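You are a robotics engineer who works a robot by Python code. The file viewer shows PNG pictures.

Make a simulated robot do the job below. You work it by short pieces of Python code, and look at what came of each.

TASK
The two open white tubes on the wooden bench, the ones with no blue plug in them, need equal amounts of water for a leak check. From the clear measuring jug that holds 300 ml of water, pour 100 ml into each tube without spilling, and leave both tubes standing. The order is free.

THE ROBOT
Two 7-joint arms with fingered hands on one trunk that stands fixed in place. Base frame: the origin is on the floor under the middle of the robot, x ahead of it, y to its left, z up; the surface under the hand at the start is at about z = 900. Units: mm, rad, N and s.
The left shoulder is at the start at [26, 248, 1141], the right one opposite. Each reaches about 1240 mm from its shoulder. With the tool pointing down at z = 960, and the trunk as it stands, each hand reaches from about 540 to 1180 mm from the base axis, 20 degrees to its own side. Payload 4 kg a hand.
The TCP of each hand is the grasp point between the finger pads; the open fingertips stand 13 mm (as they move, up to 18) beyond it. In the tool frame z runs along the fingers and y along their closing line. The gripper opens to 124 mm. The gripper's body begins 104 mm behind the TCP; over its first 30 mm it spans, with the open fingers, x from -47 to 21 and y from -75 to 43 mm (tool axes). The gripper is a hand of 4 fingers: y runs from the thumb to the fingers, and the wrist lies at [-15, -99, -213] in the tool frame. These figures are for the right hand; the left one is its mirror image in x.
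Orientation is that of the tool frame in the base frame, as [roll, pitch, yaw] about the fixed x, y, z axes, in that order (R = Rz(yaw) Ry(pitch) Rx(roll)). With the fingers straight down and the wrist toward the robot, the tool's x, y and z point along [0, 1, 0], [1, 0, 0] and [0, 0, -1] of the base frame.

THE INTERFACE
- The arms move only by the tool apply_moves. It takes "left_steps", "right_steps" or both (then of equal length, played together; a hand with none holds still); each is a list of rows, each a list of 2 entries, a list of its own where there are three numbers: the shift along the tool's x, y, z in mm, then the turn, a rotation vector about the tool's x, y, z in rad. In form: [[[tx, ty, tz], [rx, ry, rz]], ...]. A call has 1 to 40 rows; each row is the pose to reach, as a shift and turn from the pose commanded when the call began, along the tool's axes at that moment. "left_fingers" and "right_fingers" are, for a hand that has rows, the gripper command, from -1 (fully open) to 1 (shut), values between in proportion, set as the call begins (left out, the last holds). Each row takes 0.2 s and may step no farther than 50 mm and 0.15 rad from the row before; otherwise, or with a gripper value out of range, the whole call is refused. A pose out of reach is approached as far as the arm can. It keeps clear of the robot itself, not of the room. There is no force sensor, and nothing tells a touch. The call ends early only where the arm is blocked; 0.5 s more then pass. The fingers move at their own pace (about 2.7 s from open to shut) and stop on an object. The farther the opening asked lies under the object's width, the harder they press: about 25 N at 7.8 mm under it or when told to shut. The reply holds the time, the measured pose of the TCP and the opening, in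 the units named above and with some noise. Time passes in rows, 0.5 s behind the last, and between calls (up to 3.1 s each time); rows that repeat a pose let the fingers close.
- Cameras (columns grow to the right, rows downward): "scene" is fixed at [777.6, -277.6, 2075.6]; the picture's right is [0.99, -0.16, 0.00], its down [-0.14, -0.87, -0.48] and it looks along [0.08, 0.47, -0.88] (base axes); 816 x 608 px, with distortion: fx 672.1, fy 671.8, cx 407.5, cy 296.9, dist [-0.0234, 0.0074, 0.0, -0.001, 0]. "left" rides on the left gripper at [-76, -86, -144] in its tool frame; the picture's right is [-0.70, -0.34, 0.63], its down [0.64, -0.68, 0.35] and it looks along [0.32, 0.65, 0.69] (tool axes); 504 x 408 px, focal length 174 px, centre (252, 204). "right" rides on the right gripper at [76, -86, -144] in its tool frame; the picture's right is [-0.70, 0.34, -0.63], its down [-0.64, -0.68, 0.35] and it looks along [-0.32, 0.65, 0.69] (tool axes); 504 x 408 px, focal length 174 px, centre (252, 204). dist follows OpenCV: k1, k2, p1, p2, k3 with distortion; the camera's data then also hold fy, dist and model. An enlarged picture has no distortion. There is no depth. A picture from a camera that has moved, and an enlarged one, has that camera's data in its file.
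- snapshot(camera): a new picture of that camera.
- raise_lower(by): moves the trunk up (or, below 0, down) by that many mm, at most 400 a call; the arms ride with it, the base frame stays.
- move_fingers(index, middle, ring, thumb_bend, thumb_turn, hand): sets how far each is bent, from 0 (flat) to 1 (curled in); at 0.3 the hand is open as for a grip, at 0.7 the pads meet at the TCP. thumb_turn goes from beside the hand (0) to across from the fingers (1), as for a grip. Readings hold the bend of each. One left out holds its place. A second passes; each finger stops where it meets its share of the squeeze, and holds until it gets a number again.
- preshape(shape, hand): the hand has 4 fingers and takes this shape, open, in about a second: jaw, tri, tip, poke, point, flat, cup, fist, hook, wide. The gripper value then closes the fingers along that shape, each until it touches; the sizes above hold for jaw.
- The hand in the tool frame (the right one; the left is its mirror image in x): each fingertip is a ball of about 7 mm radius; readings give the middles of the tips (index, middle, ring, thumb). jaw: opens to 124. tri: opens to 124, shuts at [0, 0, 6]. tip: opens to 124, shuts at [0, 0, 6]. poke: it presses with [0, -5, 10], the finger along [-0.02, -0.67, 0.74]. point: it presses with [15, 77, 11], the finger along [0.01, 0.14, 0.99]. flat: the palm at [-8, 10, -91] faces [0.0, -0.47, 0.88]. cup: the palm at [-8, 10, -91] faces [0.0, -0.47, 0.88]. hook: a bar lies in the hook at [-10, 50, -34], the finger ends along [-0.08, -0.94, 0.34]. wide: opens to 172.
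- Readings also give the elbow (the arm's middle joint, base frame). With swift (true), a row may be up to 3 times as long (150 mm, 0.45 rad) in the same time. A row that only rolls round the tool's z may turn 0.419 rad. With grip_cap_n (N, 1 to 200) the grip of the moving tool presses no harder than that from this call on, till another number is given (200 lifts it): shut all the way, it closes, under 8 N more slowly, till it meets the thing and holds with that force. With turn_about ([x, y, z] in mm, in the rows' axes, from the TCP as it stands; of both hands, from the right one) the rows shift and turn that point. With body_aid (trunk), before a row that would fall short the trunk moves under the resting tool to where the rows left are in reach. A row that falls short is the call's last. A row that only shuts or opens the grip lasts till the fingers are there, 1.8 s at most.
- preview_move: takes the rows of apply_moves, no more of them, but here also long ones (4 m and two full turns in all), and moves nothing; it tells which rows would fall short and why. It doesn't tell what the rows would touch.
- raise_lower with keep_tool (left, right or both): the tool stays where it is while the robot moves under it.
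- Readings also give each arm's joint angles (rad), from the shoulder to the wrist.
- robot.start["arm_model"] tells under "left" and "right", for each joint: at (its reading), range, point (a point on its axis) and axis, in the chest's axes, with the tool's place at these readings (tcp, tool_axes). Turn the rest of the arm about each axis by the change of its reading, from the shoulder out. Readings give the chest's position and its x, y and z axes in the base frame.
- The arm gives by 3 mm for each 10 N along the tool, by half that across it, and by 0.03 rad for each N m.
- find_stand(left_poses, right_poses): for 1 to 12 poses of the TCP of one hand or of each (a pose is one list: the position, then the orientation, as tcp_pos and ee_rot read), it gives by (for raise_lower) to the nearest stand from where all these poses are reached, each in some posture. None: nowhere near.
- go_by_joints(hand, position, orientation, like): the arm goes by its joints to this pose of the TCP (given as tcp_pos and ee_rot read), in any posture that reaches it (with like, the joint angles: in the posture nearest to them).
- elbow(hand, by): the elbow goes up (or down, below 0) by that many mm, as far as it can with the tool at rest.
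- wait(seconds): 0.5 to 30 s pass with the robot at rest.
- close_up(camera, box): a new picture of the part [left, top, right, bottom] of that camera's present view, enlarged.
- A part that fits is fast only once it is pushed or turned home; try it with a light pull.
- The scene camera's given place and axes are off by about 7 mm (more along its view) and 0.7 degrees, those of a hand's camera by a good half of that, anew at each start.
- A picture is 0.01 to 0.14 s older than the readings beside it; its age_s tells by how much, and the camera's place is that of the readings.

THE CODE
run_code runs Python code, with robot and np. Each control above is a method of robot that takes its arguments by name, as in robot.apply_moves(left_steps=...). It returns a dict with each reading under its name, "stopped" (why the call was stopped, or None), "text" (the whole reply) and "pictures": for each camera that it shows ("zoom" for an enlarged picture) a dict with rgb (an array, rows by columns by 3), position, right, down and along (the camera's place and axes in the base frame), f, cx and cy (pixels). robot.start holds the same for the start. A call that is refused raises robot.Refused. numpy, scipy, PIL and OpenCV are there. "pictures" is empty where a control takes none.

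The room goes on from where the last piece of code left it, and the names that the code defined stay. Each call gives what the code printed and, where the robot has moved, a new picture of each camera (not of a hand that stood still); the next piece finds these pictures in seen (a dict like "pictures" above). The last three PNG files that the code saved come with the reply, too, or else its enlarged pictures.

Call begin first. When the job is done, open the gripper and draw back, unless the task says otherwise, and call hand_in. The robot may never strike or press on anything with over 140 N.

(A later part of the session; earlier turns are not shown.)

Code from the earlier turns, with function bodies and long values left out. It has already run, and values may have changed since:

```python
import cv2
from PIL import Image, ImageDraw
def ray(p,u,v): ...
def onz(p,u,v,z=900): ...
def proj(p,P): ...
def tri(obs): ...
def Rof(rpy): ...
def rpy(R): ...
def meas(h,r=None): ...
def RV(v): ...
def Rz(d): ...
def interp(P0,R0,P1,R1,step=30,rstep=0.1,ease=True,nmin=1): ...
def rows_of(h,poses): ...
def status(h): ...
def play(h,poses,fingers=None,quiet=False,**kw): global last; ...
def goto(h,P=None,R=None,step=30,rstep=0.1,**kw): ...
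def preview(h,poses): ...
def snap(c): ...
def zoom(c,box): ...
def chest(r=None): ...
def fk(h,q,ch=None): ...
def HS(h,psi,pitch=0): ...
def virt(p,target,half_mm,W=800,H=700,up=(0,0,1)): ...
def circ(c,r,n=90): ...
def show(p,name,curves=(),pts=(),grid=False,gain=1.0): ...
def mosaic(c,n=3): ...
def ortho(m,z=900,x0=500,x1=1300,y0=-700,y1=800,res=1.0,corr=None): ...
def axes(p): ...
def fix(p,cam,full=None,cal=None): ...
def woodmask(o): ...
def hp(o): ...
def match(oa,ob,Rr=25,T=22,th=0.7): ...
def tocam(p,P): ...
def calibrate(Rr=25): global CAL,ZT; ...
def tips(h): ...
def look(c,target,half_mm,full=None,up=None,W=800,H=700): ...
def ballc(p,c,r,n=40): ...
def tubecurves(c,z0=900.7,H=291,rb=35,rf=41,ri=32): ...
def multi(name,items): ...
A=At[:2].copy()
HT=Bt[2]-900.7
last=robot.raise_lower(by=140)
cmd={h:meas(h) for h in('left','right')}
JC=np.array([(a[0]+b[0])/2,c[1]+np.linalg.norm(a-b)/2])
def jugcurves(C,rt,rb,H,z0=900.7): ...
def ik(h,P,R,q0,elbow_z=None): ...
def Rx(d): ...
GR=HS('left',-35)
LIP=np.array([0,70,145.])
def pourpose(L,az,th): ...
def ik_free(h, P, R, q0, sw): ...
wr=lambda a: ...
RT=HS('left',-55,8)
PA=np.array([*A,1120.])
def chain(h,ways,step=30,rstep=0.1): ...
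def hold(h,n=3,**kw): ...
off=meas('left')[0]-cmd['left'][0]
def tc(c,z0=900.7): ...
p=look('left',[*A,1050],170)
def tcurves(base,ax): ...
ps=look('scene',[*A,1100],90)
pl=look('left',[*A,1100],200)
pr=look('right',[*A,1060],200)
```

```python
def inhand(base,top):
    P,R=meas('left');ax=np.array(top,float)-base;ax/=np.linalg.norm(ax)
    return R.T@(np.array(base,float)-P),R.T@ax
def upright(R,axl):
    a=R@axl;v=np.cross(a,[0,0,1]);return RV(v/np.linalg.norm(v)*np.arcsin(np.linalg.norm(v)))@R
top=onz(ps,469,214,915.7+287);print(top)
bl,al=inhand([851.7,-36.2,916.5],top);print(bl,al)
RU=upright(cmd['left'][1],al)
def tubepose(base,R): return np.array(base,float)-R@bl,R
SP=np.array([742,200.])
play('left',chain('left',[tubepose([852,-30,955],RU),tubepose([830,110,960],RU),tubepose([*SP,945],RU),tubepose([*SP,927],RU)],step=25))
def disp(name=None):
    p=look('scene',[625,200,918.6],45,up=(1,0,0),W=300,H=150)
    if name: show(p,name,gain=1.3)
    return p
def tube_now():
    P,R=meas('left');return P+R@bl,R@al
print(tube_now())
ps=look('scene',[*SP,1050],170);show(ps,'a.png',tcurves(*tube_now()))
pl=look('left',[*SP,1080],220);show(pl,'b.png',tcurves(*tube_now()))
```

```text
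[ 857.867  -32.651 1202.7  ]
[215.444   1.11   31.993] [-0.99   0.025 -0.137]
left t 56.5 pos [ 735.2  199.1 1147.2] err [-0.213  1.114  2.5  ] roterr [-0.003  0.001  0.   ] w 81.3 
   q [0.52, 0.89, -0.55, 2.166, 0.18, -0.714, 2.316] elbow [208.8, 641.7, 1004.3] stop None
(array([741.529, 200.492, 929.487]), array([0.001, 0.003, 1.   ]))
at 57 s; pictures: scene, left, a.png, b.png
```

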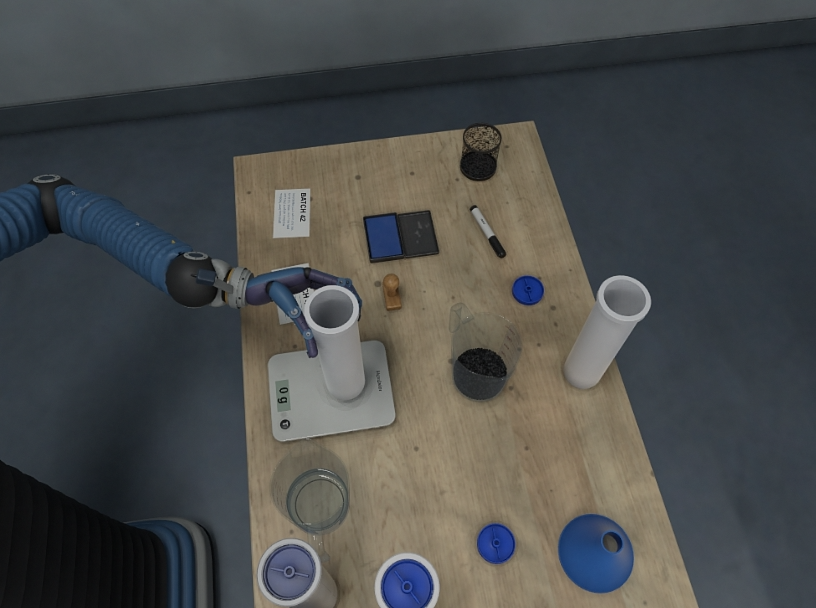

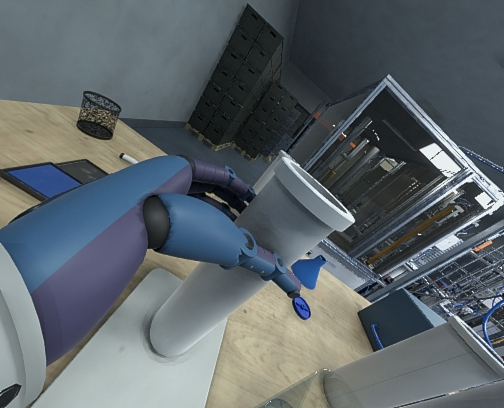

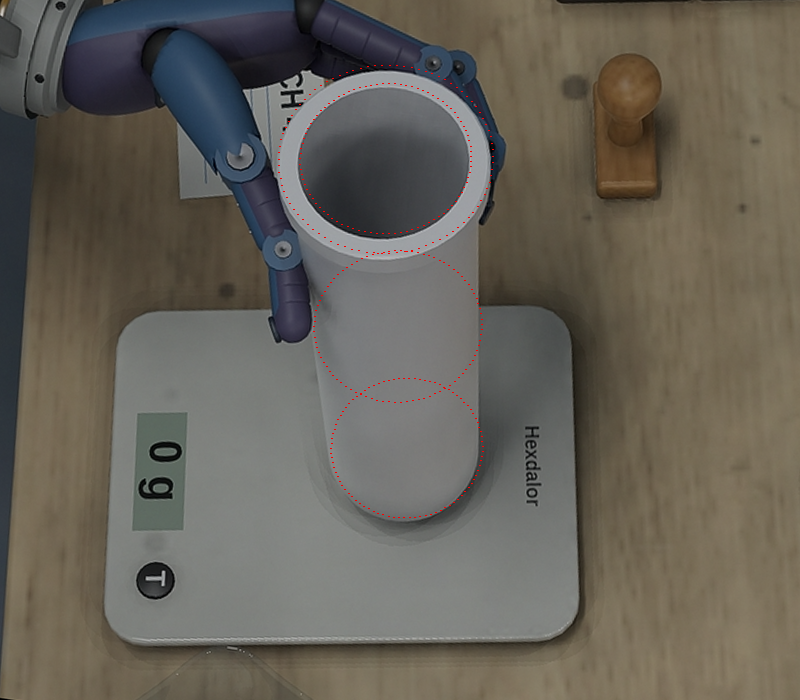

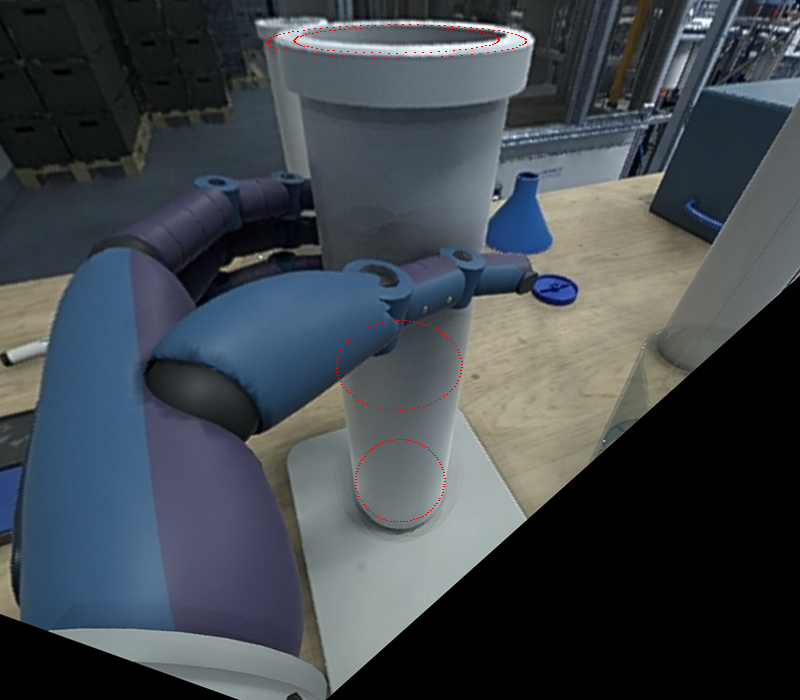

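```python
def strip(items,name,cols=4):
    ims=[]
    for lab,p in items:
        im=Image.fromarray(np.clip(p['rgb']*1.4,0,255).astype(np.uint8));ImageDraw.Draw(im).text((3,3),str(lab),fill=(255,0,0));ims.append(np.array(im))
    while len(ims)%cols: ims.append(np.zeros_like(ims[0]))
    Image.fromarray(np.vstack([np.hstack(ims[i:i+cols]) for i in range(0,len(ims),cols)])).save(name)
D0=disp()
def changed(p): 
    a=cv2.cvtColor(p['rgb'],cv2.COLOR_RGB2GRAY)[40:110,60:240].astype(float);b=cv2.cvtColor(D0['rgb'],cv2.COLOR_RGB2GRAY)[40:110,60:240].astype(float)
    return np.corrcoef(a.ravel(),b.ravel())[0,1]<0.85
items=[]
for dz in(7,1.5,1.5,1,1,1,1):
    goto('left',cmd['left'][0]-[0,0,dz],step=2,quiet=True);hold('left',2,quiet=True)
    p=disp();z=tube_now()[0][2];items.append((round(z,1),p));print(z,changed(p))
    if changed(p): break
strip(items,'a.png')
```

```text
921.8973342286254 False
919.8973342286254 False
919.0973342286254 True
at 61 s; pictures: scene, left, a.png
```

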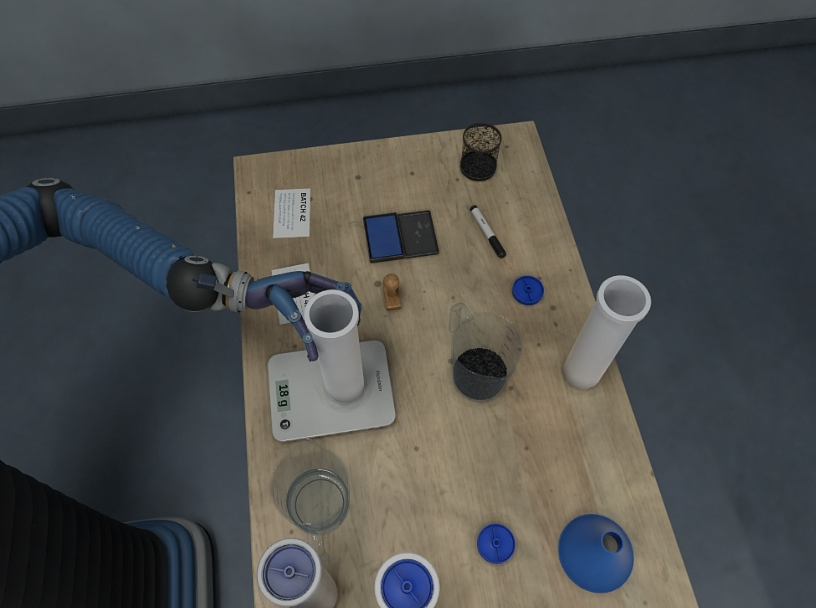

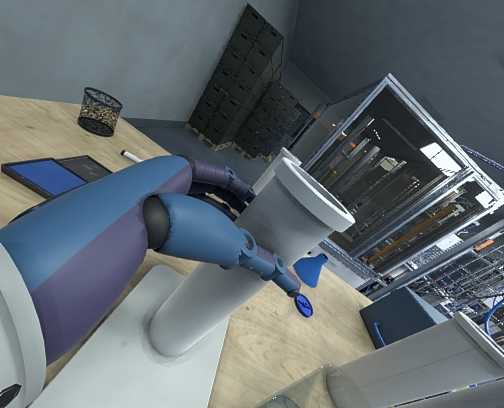

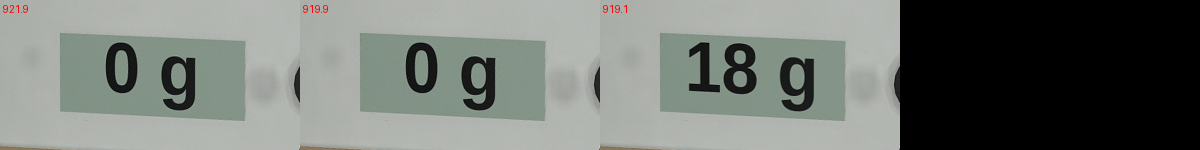

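```python
items=[]
goto('left',cmd['left'][0]-[0,0,0.8],step=2,quiet=True);hold('left',2,quiet=True);items.append(('down',disp()))
hold('left',3,grip_cap_n=4);items.append(('cap4',disp()))
hold('left',4,fingers=-0.45);items.append(('open',disp()));print(last['left_fingertips'])
hold('left',5,fingers=-0.9);items.append(('open2',disp()))
strip(items,'a.png')
ps=look('scene',[*SP,1050],170);show(ps,'b.png',tc(SP,918.6))
```

```text
left t 63.0 pos [ 734.4  198.9 1135.7] err [-1.013  0.914  1.8  ] roterr [-0.001 -0.     0.001] w 80.9 
   q [0.497, 0.881, -0.543, 2.162, 0.161, -0.703, 2.316] elbow [200.9, 635.4, 994.8] stop None
left t 64.8 pos [ 734.4  198.8 1135.7] err [-1.013  0.814  1.8  ] roterr [-0.001 -0.     0.001] w 90.0 
   q [0.497, 0.881, -0.545, 2.162, 0.161, -0.703, 2.316] elbow [200.9, 635.4, 994.8] stop None
[[-8.0, 52.1, 4.8], [8.9, 52.1, 5.3], [24.8, 53.0, -0.7], [0.1, -54.4, 6.3]]
left t 66.6 pos [ 734.4  198.8 1135.8] err [-1.013  0.814  1.9  ] roterr [-0.001 -0.     0.001] w 119.3 
   q [0.497, 0.881, -0.545, 2.162, 0.161, -0.703, 2.316] elbow [200.9, 635.4, 994.8] stop None
at 67 s; pictures: scene, left, a.png, b.png
```

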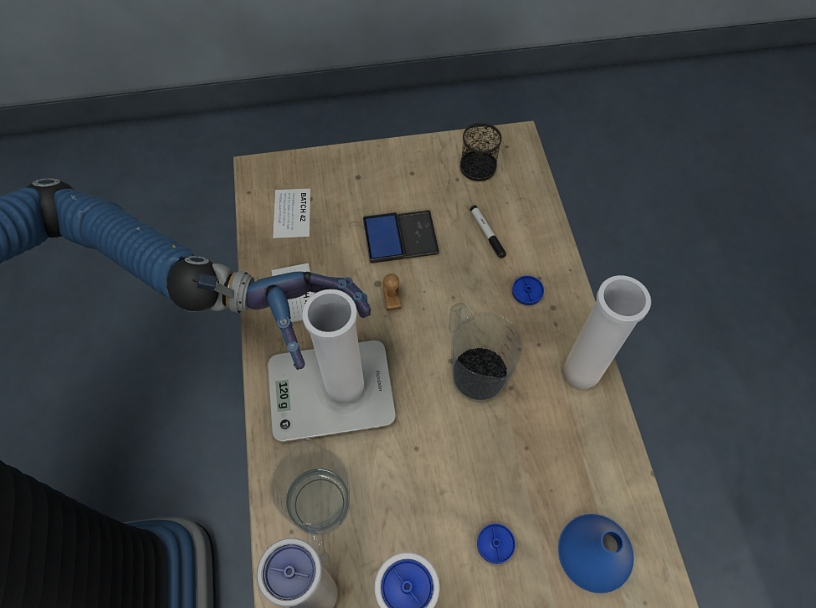

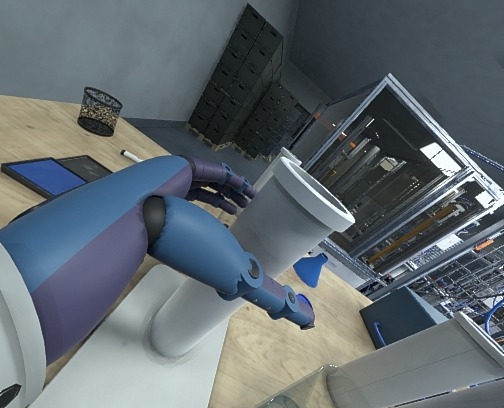

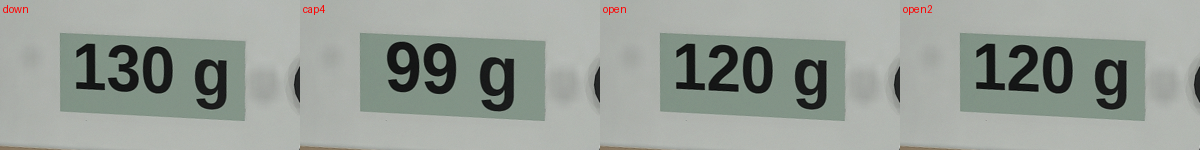

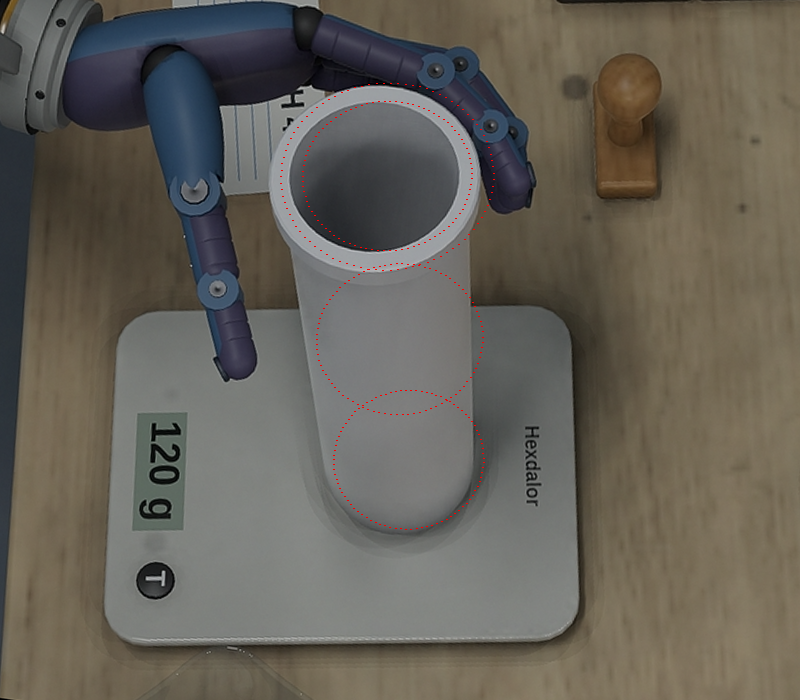

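```python
pl=look('left',[*SP,1180],70);show(pl,'b.png',tc(onz(ps,374.5,176,1205.1)[:2],918.6))
TS=onz(ps,374.5,176,1205.1);print(TS)
Rc=cmd['left'][1]
Pb=cmd['left'][0]-np.array([Rc[0,2],Rc[1,2],0])*110
PJ=np.array([*JC,900.7+84])
ways=[(Pb,Rc),([570,220,1060],HS('left',-45,0)),(PJ-GR[:,2]*120+[0,0,5],GR)]
r=preview('left',[(np.array(p,float),R) for p,R in ways]+[(PJ,GR)])
if 'every row' in r['text']: play('left',chain('left',ways),fingers=-1)
```

```text
[ 737.44   199.658 1205.1  ]
every row is in reach
left fingertips at the last pose, as now bent (base frame): [[710.0, 51.0, 994.0], [711.0, 52.0, 977.0], [707.0, 55.0, 961.0], [633.0, -54.0, 986.0]]
left t 72.1 pos [569.2  70.6 989.5] err [-3.277  1.231 -0.2  ] roterr [0.004 0.001 0.001] w 122.6 
   q [-0.113, 0.279, -0.515, 2.321, -0.841, -0.824, 2.433] elbow [-17.7, 374.0, 784.0] stop None
at 72 s; pictures: scene, left, b.png
```

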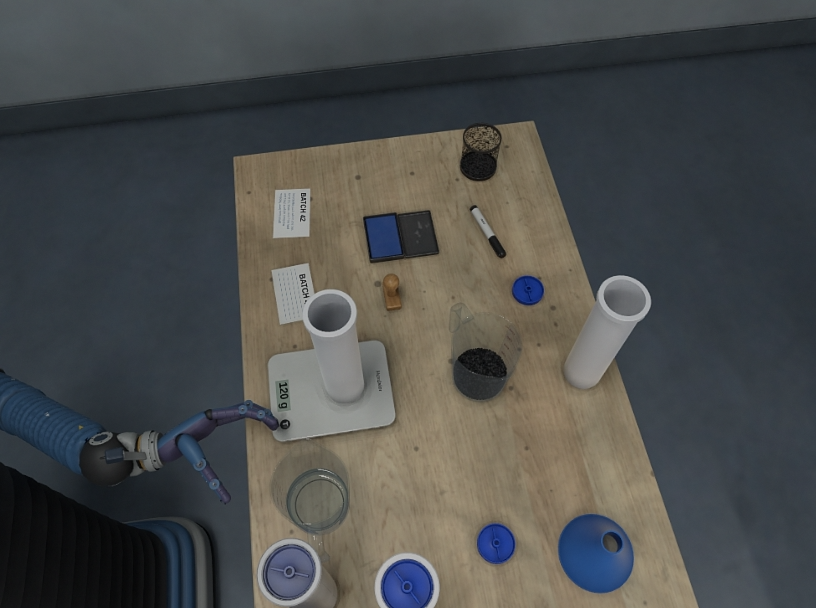

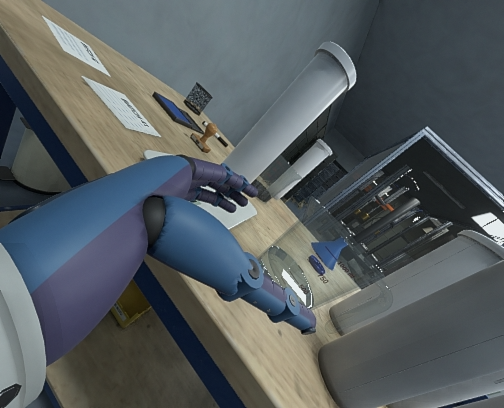

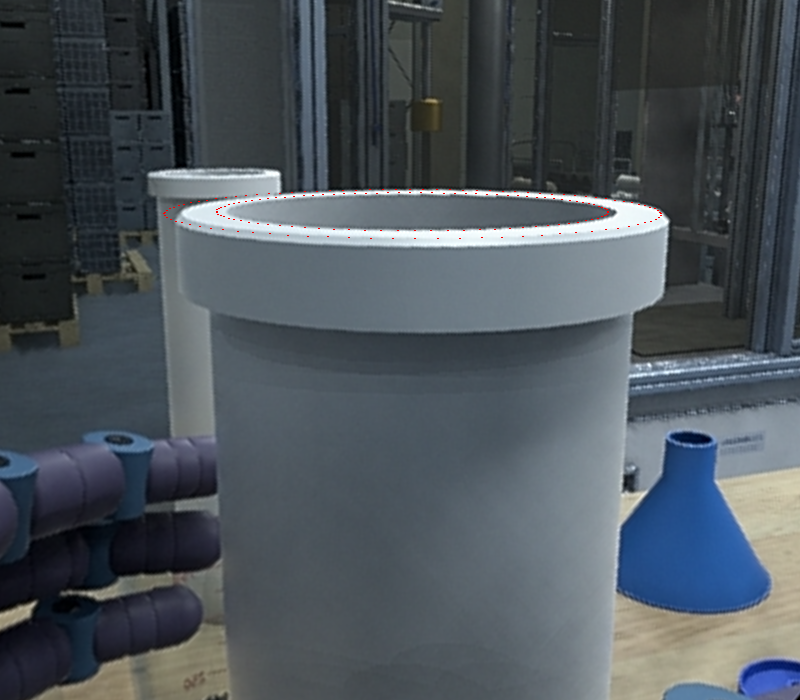

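```python
TS=np.array([737.3,199.0,1205.])
PG=np.array([*JC,900.7+71])
goto('left',PG-GR[:,2]*35+[2,-0.5,8],step=12)
def inj(P): return (np.atleast_2d(P)-[*JC,900.7])@GR
print(inj(tips('left')))
cv=jugcurves(JC,59.7,50,145)
p=look('scene',[JC[0]-20,JC[1],975],120);show(p,'a.png',cv,tips('left'),gain=1.3)
p=look('left',[*JC,985],110);show(p,'b.png',cv,tips('left'),gain=1.3)
```

```text
left t 74.7 pos [642.6  18.5 980.5] err [-1.505 -1.615  0.8  ] roterr [0.004 0.001 0.001] w 122.6 
   q [0.058, 0.227, -0.593, 2.152, -0.862, -0.864, 2.482] elbow [66.5, 346.6, 773.9] stop None
[[-88.728  68.138 -27.413]
 [-70.43   66.975 -28.97 ]
 [-54.648  68.505 -33.621]
 [-80.05  -70.848 -32.22 ]]
at 75 s; pictures: scene, left, a.png, b.png
```

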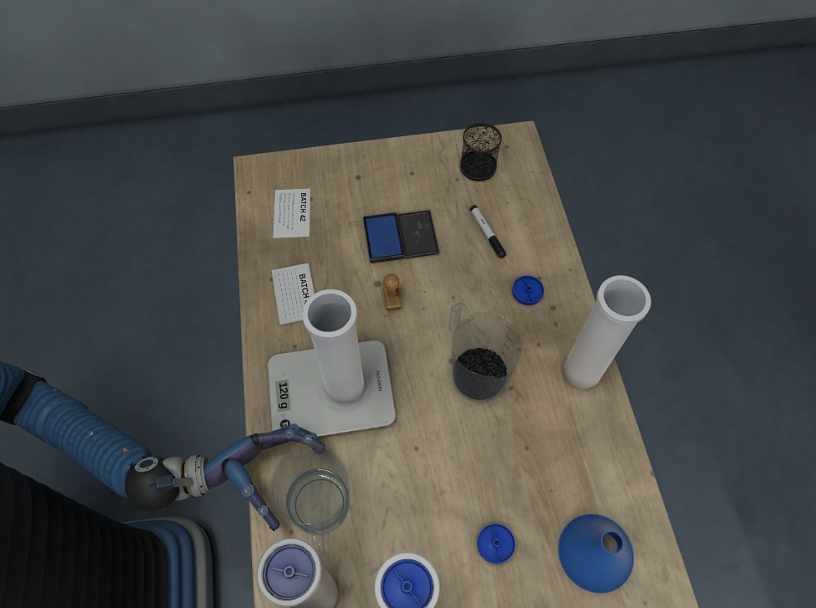

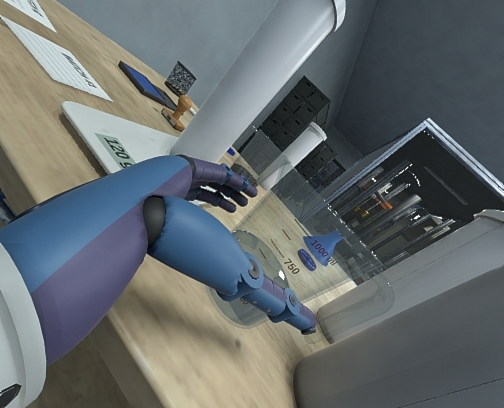

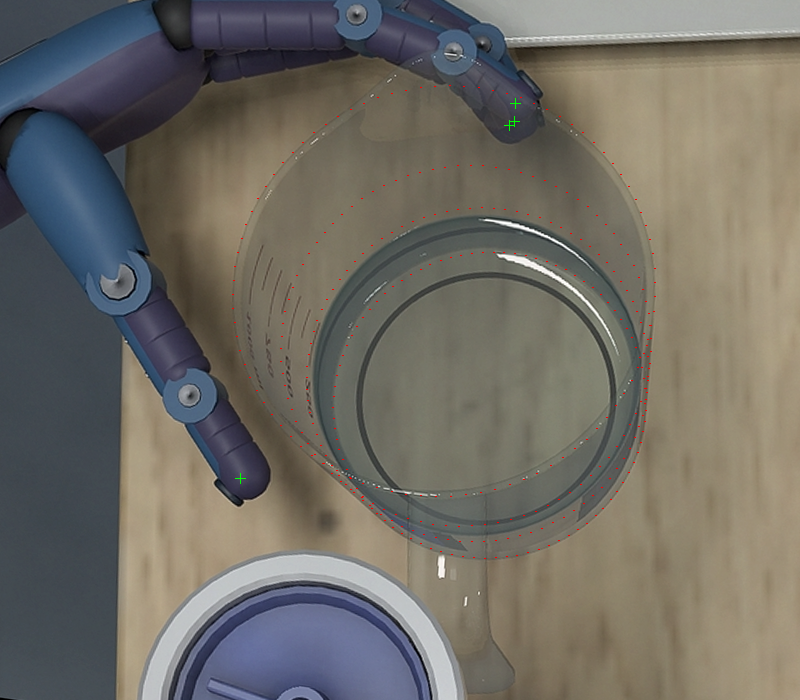

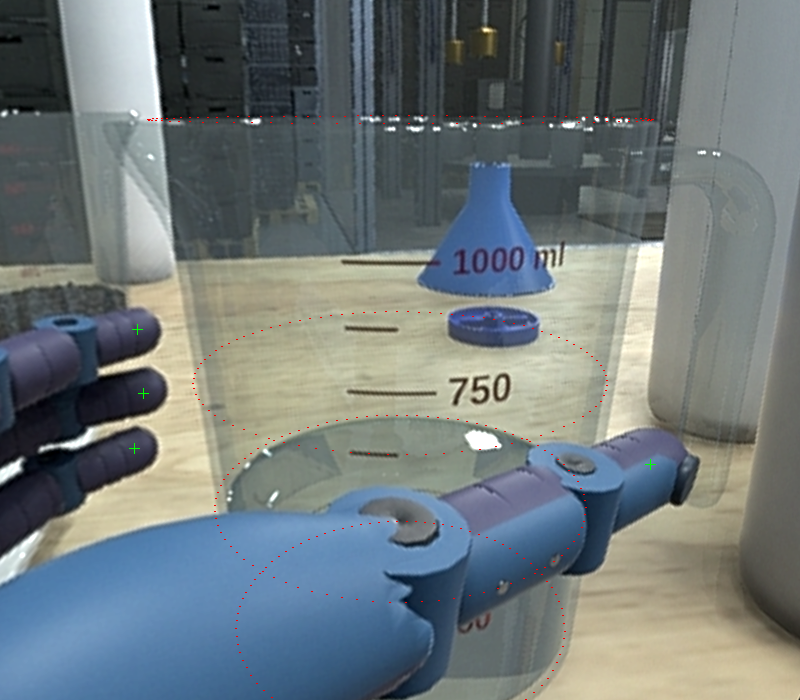

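```python
goto('left',cmd['left'][0]+GR[:,2]*33+GR[:,1]*1.2-[0,0,8],step=8)
print(inj(tips('left')))
hold('left',8,fingers=1,grip_cap_n=5);print(last['left_fingertips'],last['left_bend'])
hold('left',5,fingers=1,grip_cap_n=12);print(last['left_fingertips'],last['left_bend'])
hold('left',5,fingers=1,grip_cap_n=22);print(last['left_fingertips'],last['left_bend'])
p=look('scene',[JC[0]-20,JC[1],975],120);show(p,'a.png',cv,tips('left'),gain=1.3)
p=look('left',[*JC,985],110);show(p,'b.png',cv,tips('left'),gain=1.3)
```

```text
left t 76.6 pos [669.7   1.5 974.1] err [-2.125 -0.67   2.4  ] roterr [ 0.004 -0.001 -0.002] w 123.9 
   q [0.101, 0.188, -0.599, 2.077, -0.874, -0.846, 2.494] elbow [90.1, 324.4, 776.5] stop None
[[-82.43   69.726   4.731]
 [-64.129  68.592   3.2  ]
 [-48.341  70.157  -1.422]
 [-73.257 -69.733  -0.38 ]]
left t 79.2 pos [670.2   1.8 973.8] err [-1.625 -0.37   2.1  ] roterr [ 0.004  0.    -0.   ] w 102.2 
   q [0.101, 0.188, -0.599, 2.077, -0.873, -0.846, 2.494] elbow [90.1, 324.4, 776.5] stop None
[[-8.9, 57.1, 3.8], [9.5, 56.3, 5.1], [25.2, 56.3, -0.1], [-0.6, -65.8, 2.1]] [0.38, 0.38, 0.39, 0.36, 0.98]
left t 80.3 pos [670.2   1.6 973.7] err [-1.625 -0.57   2.   ] roterr [0.006 0.    0.004] w 100.3 
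   q [0.101, 0.187, -0.599, 2.077, -0.876, -0.846, 2.494] elbow [90.1, 324.4, 776.5] stop None
[[-8.1, 57.4, 4.3], [9.5, 56.3, 5.1], [25.0, 54.5, 0.1], [-0.9, -64.3, 3.4]] [0.38, 0.39, 0.39, 0.37, 0.98]
left t 81.4 pos [671.1   1.9 971.8] err [-0.725 -0.27   0.1  ] roterr [0.006 0.    0.004] w 99.7 
   q [0.101, 0.187, -0.599, 2.077, -0.876, -0.848, 2.494] elbow [90.1, 324.4, 776.5] stop None
[[-7.9, 56.5, 5.3], [9.4, 54.8, 4.8], [25.6, 54.7, -0.4], [0.1, -64.4, 2.7]] [0.38, 0.39, 0.4, 0.37, 0.98]
at 81 s; pictures: scene, left, a.png, b.png
```

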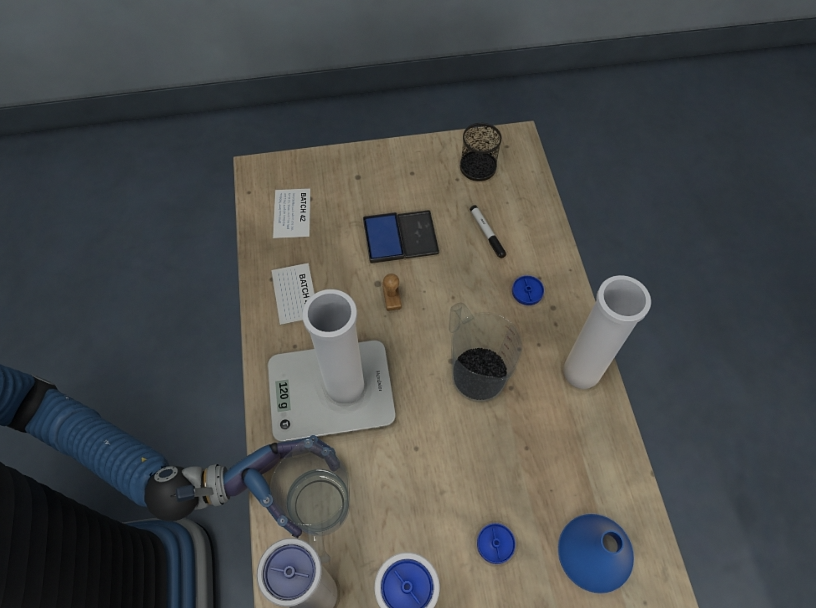

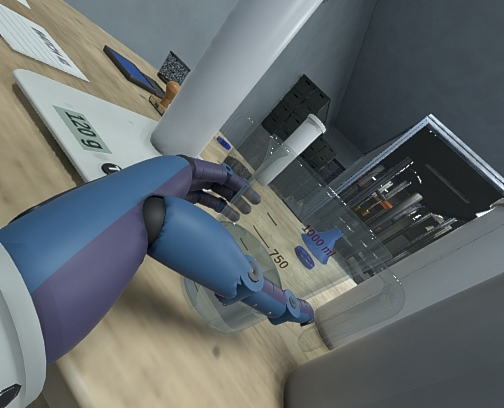

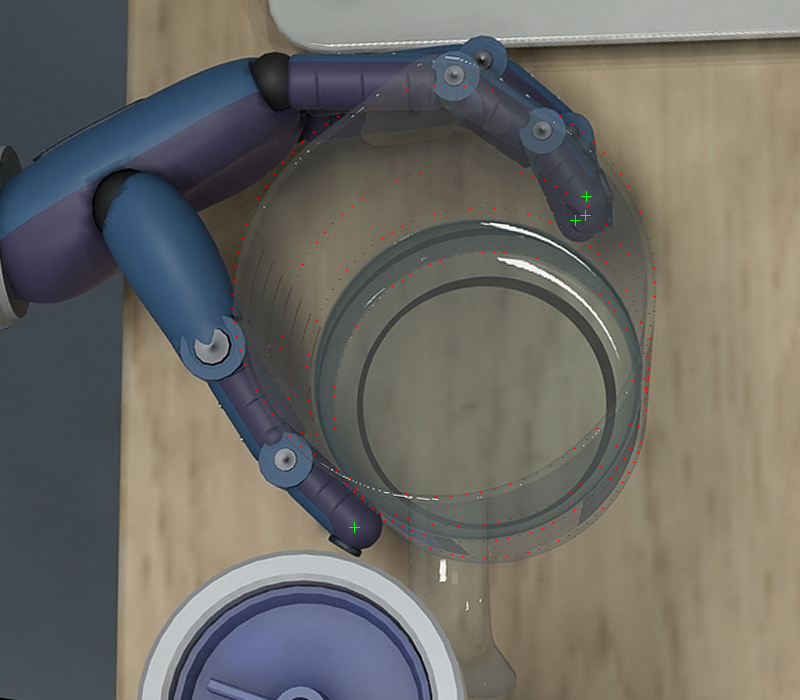

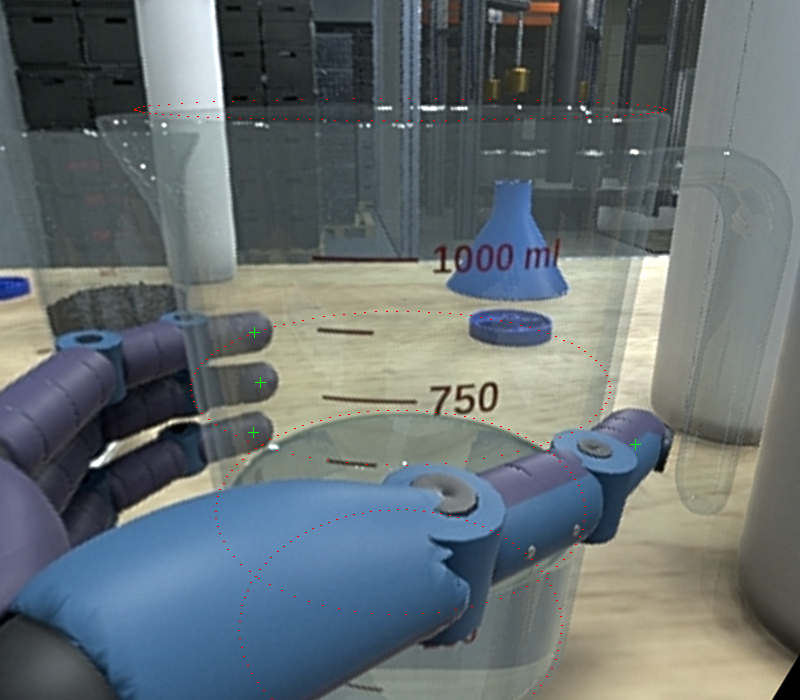

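```python
GJ_cmd=(cmd['left'][0].copy(),cmd['left'][1].copy());GJ_meas=meas('left')
Lref=p
# jug pose in the tool frame
O0=np.array([JC[0]-0.3,JC[1]-0.9,900.7]);Rj0=Rz(-0.6)
JO=GJ_meas[1].T@(O0-GJ_meas[0]);JR=GJ_meas[1].T@Rj0
def jug_now():
    P,R=meas('left');return P+R@JO,R@JR
def jcurves(O,R):
    cs=[circ([0,0,h],50+9.7*h/145) for h in(0,145)]
    return [c@R.T+O for c in cs]
def handview():
    O,R=jug_now();p=look('left',O+R@[0,0,85],110,up=R[:,2]);return p
H0=handview()
goto('left',cmd['left'][0]+[0,0,20],step=5);hold('left',3);print(last['left_fingertips'])
H1=handview();O,R=jug_now();print(O,rpy(R))
show(H0,'a.png',gain=1.3)
show(H1,'b.png',jcurves(O,R),[O+R@LIP],gain=1.3)
p=look('scene',O+[0,0,75],120);show(p,'c.png',jcurves(O,R),[O+R@LIP],gain=1.3)
```

```text
left t 83.1 pos [669.1   2.5 990.8] err [-2.725  0.33  -0.9  ] roterr [0.006 0.002 0.001] w 98.5 
   q [0.12, 0.19, -0.602, 2.108, -0.838, -0.881, 2.454] elbow [99.5, 327.0, 778.5] stop None
left t 83.8 pos [669.2   2.5 990.8] err [-2.625  0.33  -0.9  ] roterr [0.006 0.001 0.001] w 98.5 
   q [0.12, 0.19, -0.602, 2.108, -0.838, -0.881, 2.454] elbow [99.5, 327.0, 778.5] stop None
[[-7.6, 54.5, 5.2], [9.5, 54.3, 4.6], [26.2, 53.1, 0.0], [-0.6, -65.2, 2.4]]
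[668.49    0.233 919.701] [-0.     0.001 -0.013]
at 84 s; pictures: scene, left, a.png, b.png, c.png
```

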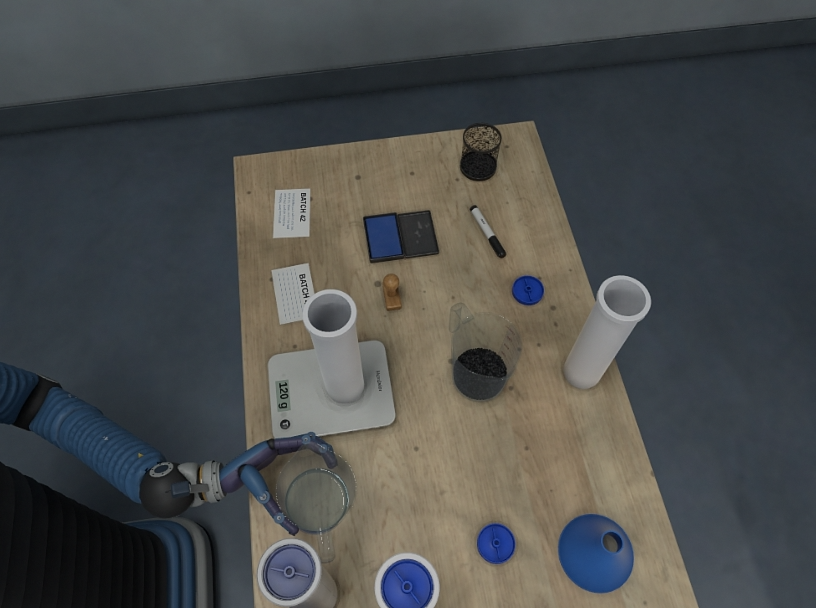

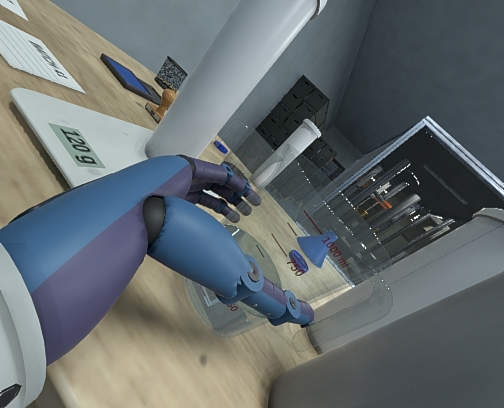

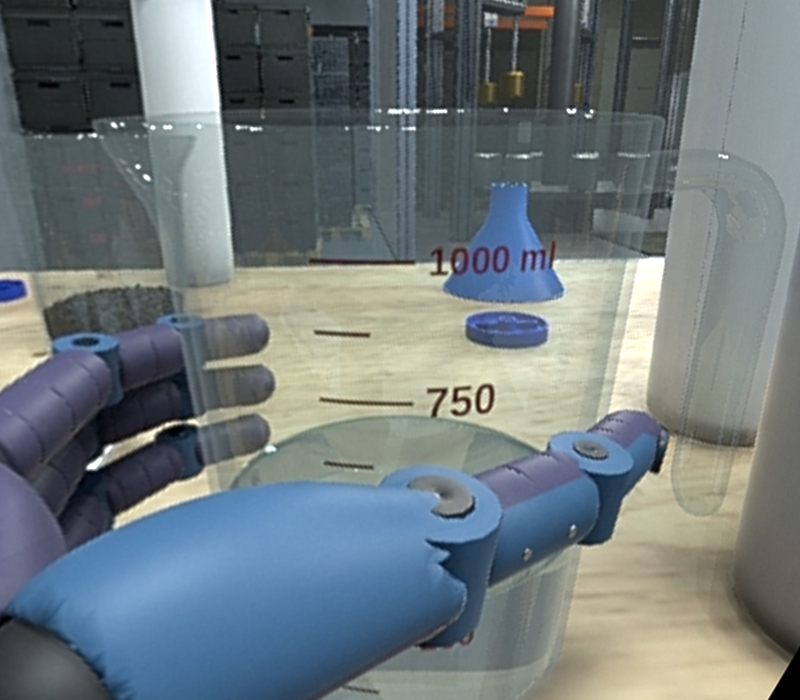

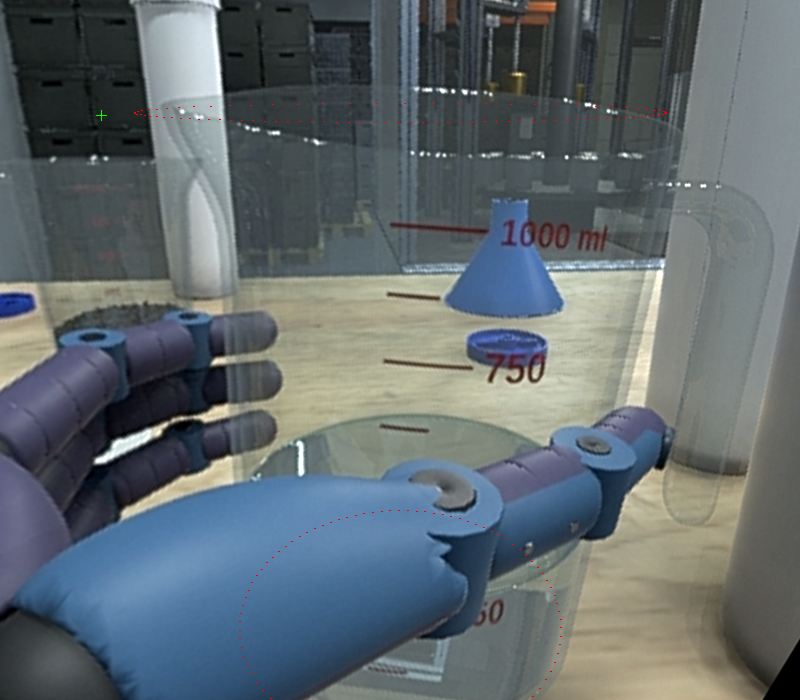

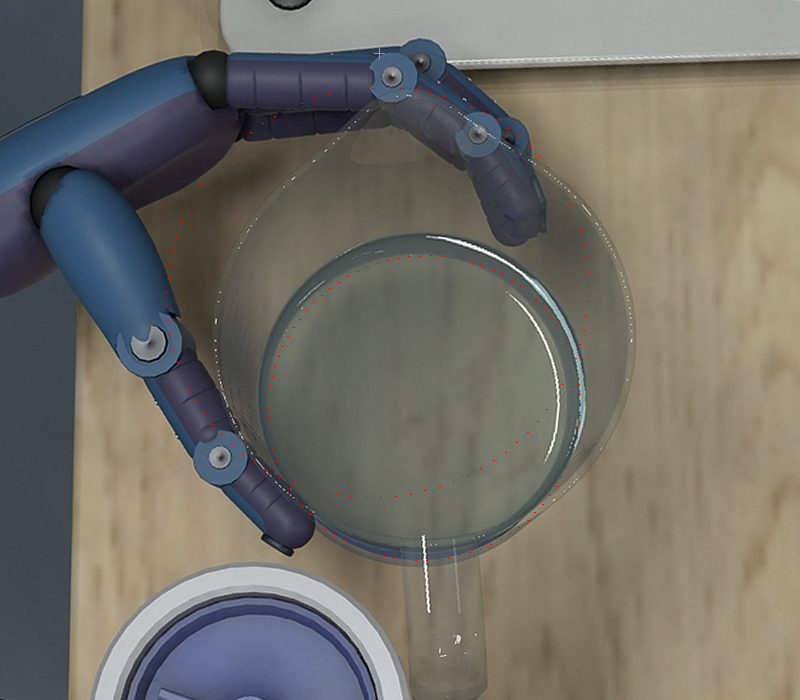

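```python
H2=handview();O,R=jug_now()
show(H2,'a.png',gain=1.3)
goto('left',cmd['left'][0]-[0,0,12],step=3)
H3=handview();O,R=jug_now()
show(H3,'b.png',jcurves(O,R),[O+R@LIP],gain=1.3)
p=look('scene',O+[0,0,75],120);show(p,'c.png',jcurves(O,R),[O+R@LIP],gain=1.3)
```

```text
left t 85.5 pos [668.8   2.4 981.7] err [-3.025  0.23   2.   ] roterr [0.006 0.001 0.001] w 98.5 
   q [0.112, 0.195, -0.604, 2.089, -0.86, -0.864, 2.484] elbow [96.5, 326.6, 777.7] stop None
at 86 s; pictures: scene, left, a.png, b.png, c.png
```

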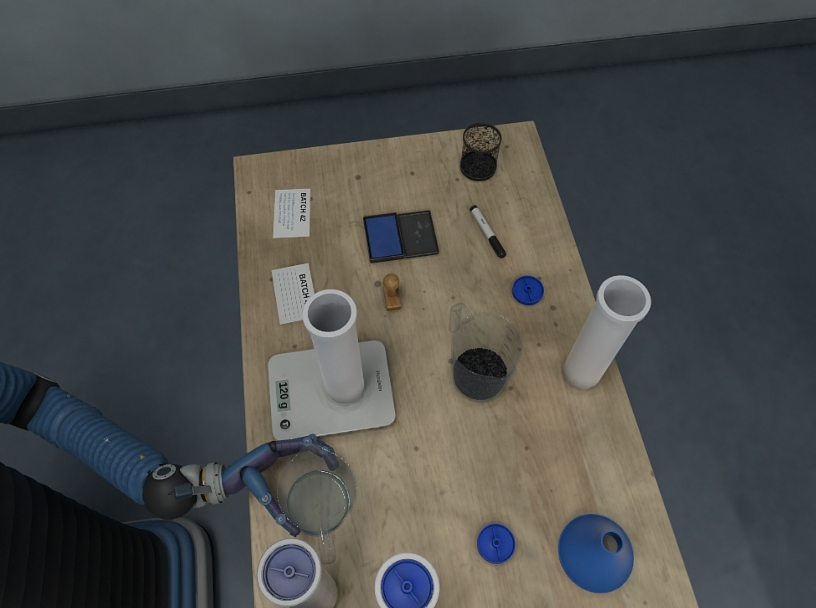

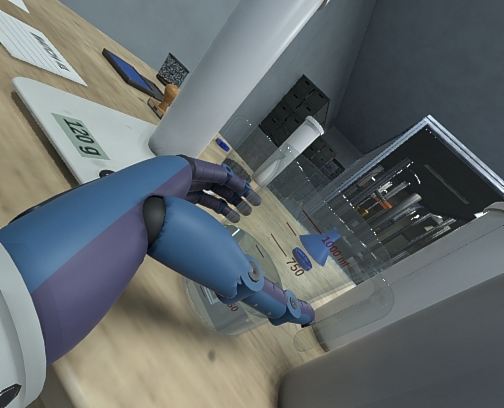

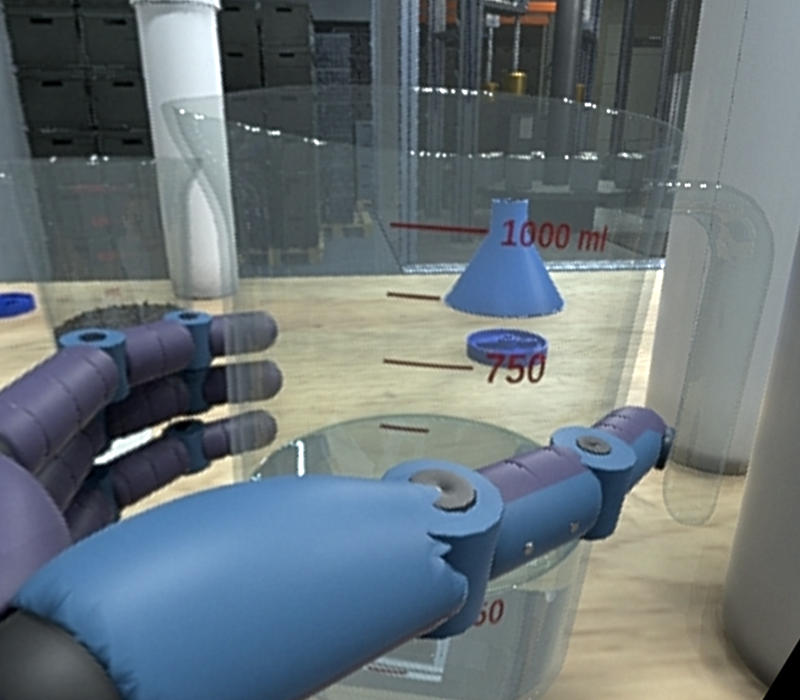

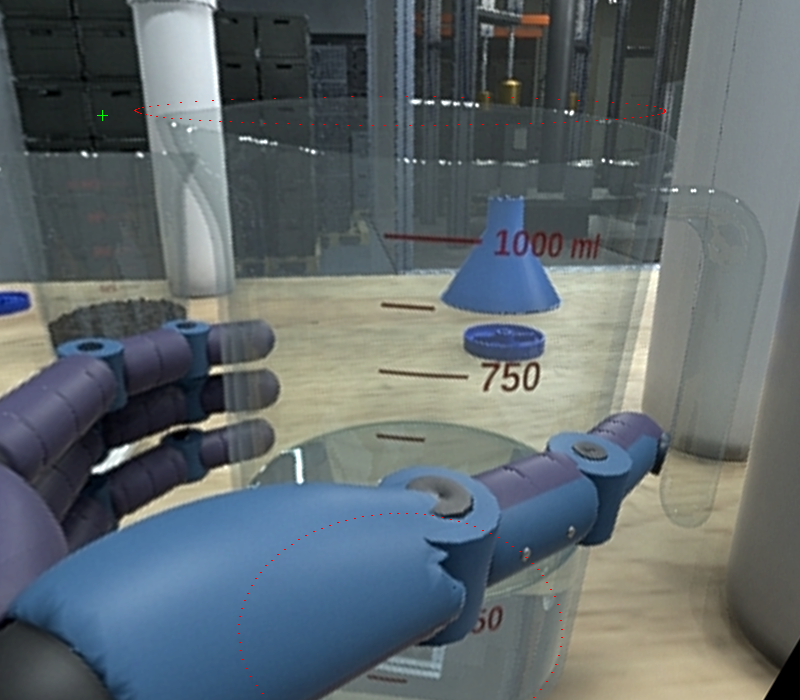

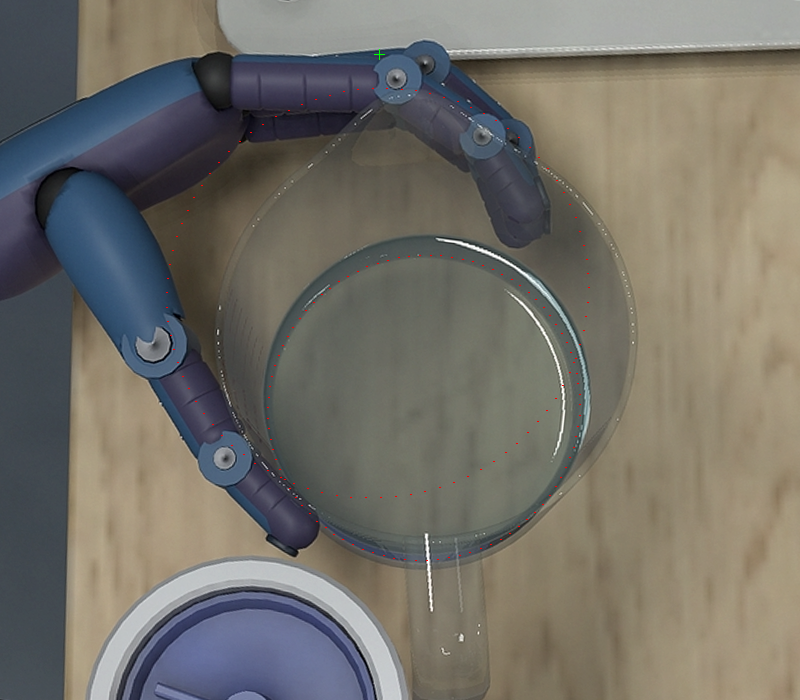

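```python
goto('left',cmd['left'][0]-[0,0,5],step=2,grip_cap_n=12)
goto('left',cmd['left'][0]-[0,0,4],step=2,grip_cap_n=6)
H3=handview();O,R=jug_now()
show(H3,'a.png',jcurves(O,R),[O+R@LIP],gain=1.3)
hold('left',3,grip_cap_n=2)
hold('left',6,fingers=-1)
H4=handview();show(H4,'b.png',cv,gain=1.3)
p=look('scene',[*JC,975],120);show(p,'c.png',cv,gain=1.3)
```

```text
left t 86.8 pos [669.1   4.3 977.8] err [-2.725  2.13   3.1  ] roterr [ 0.003 -0.002  0.002] w 92.2 
   q [0.105, 0.194, -0.6, 2.086, -0.871, -0.853, 2.494] elbow [93.5, 327.5, 779.3] stop None
left t 87.9 pos [668.8   3.  972.4] err [-3.025  0.83   1.7  ] roterr [ 0.001 -0.002 -0.   ] w 100.1 
   q [0.101, 0.194, -0.599, 2.082, -0.873, -0.848, 2.498] elbow [90.2, 327.2, 774.1] stop None
left t 88.8 pos [669.1   3.2 972.3] err [-2.725  1.03   1.6  ] roterr [ 0.003 -0.     0.004] w 99.7 
   q [0.101, 0.192, -0.599, 2.082, -0.873, -0.85, 2.498] elbow [91.3, 326.6, 778.7] stop None
left t 91.6 pos [669.1   2.6 972.4] err [-2.725  0.43   1.7  ] roterr [ 0.005  0.002 -0.001] w 118.4 
   q [0.099, 0.192, -0.6, 2.08, -0.874, -0.85, 2.498] elbow [91.3, 326.6, 778.7] stop None
at 92 s; pictures: scene, left, a.png, b.png, c.png
```

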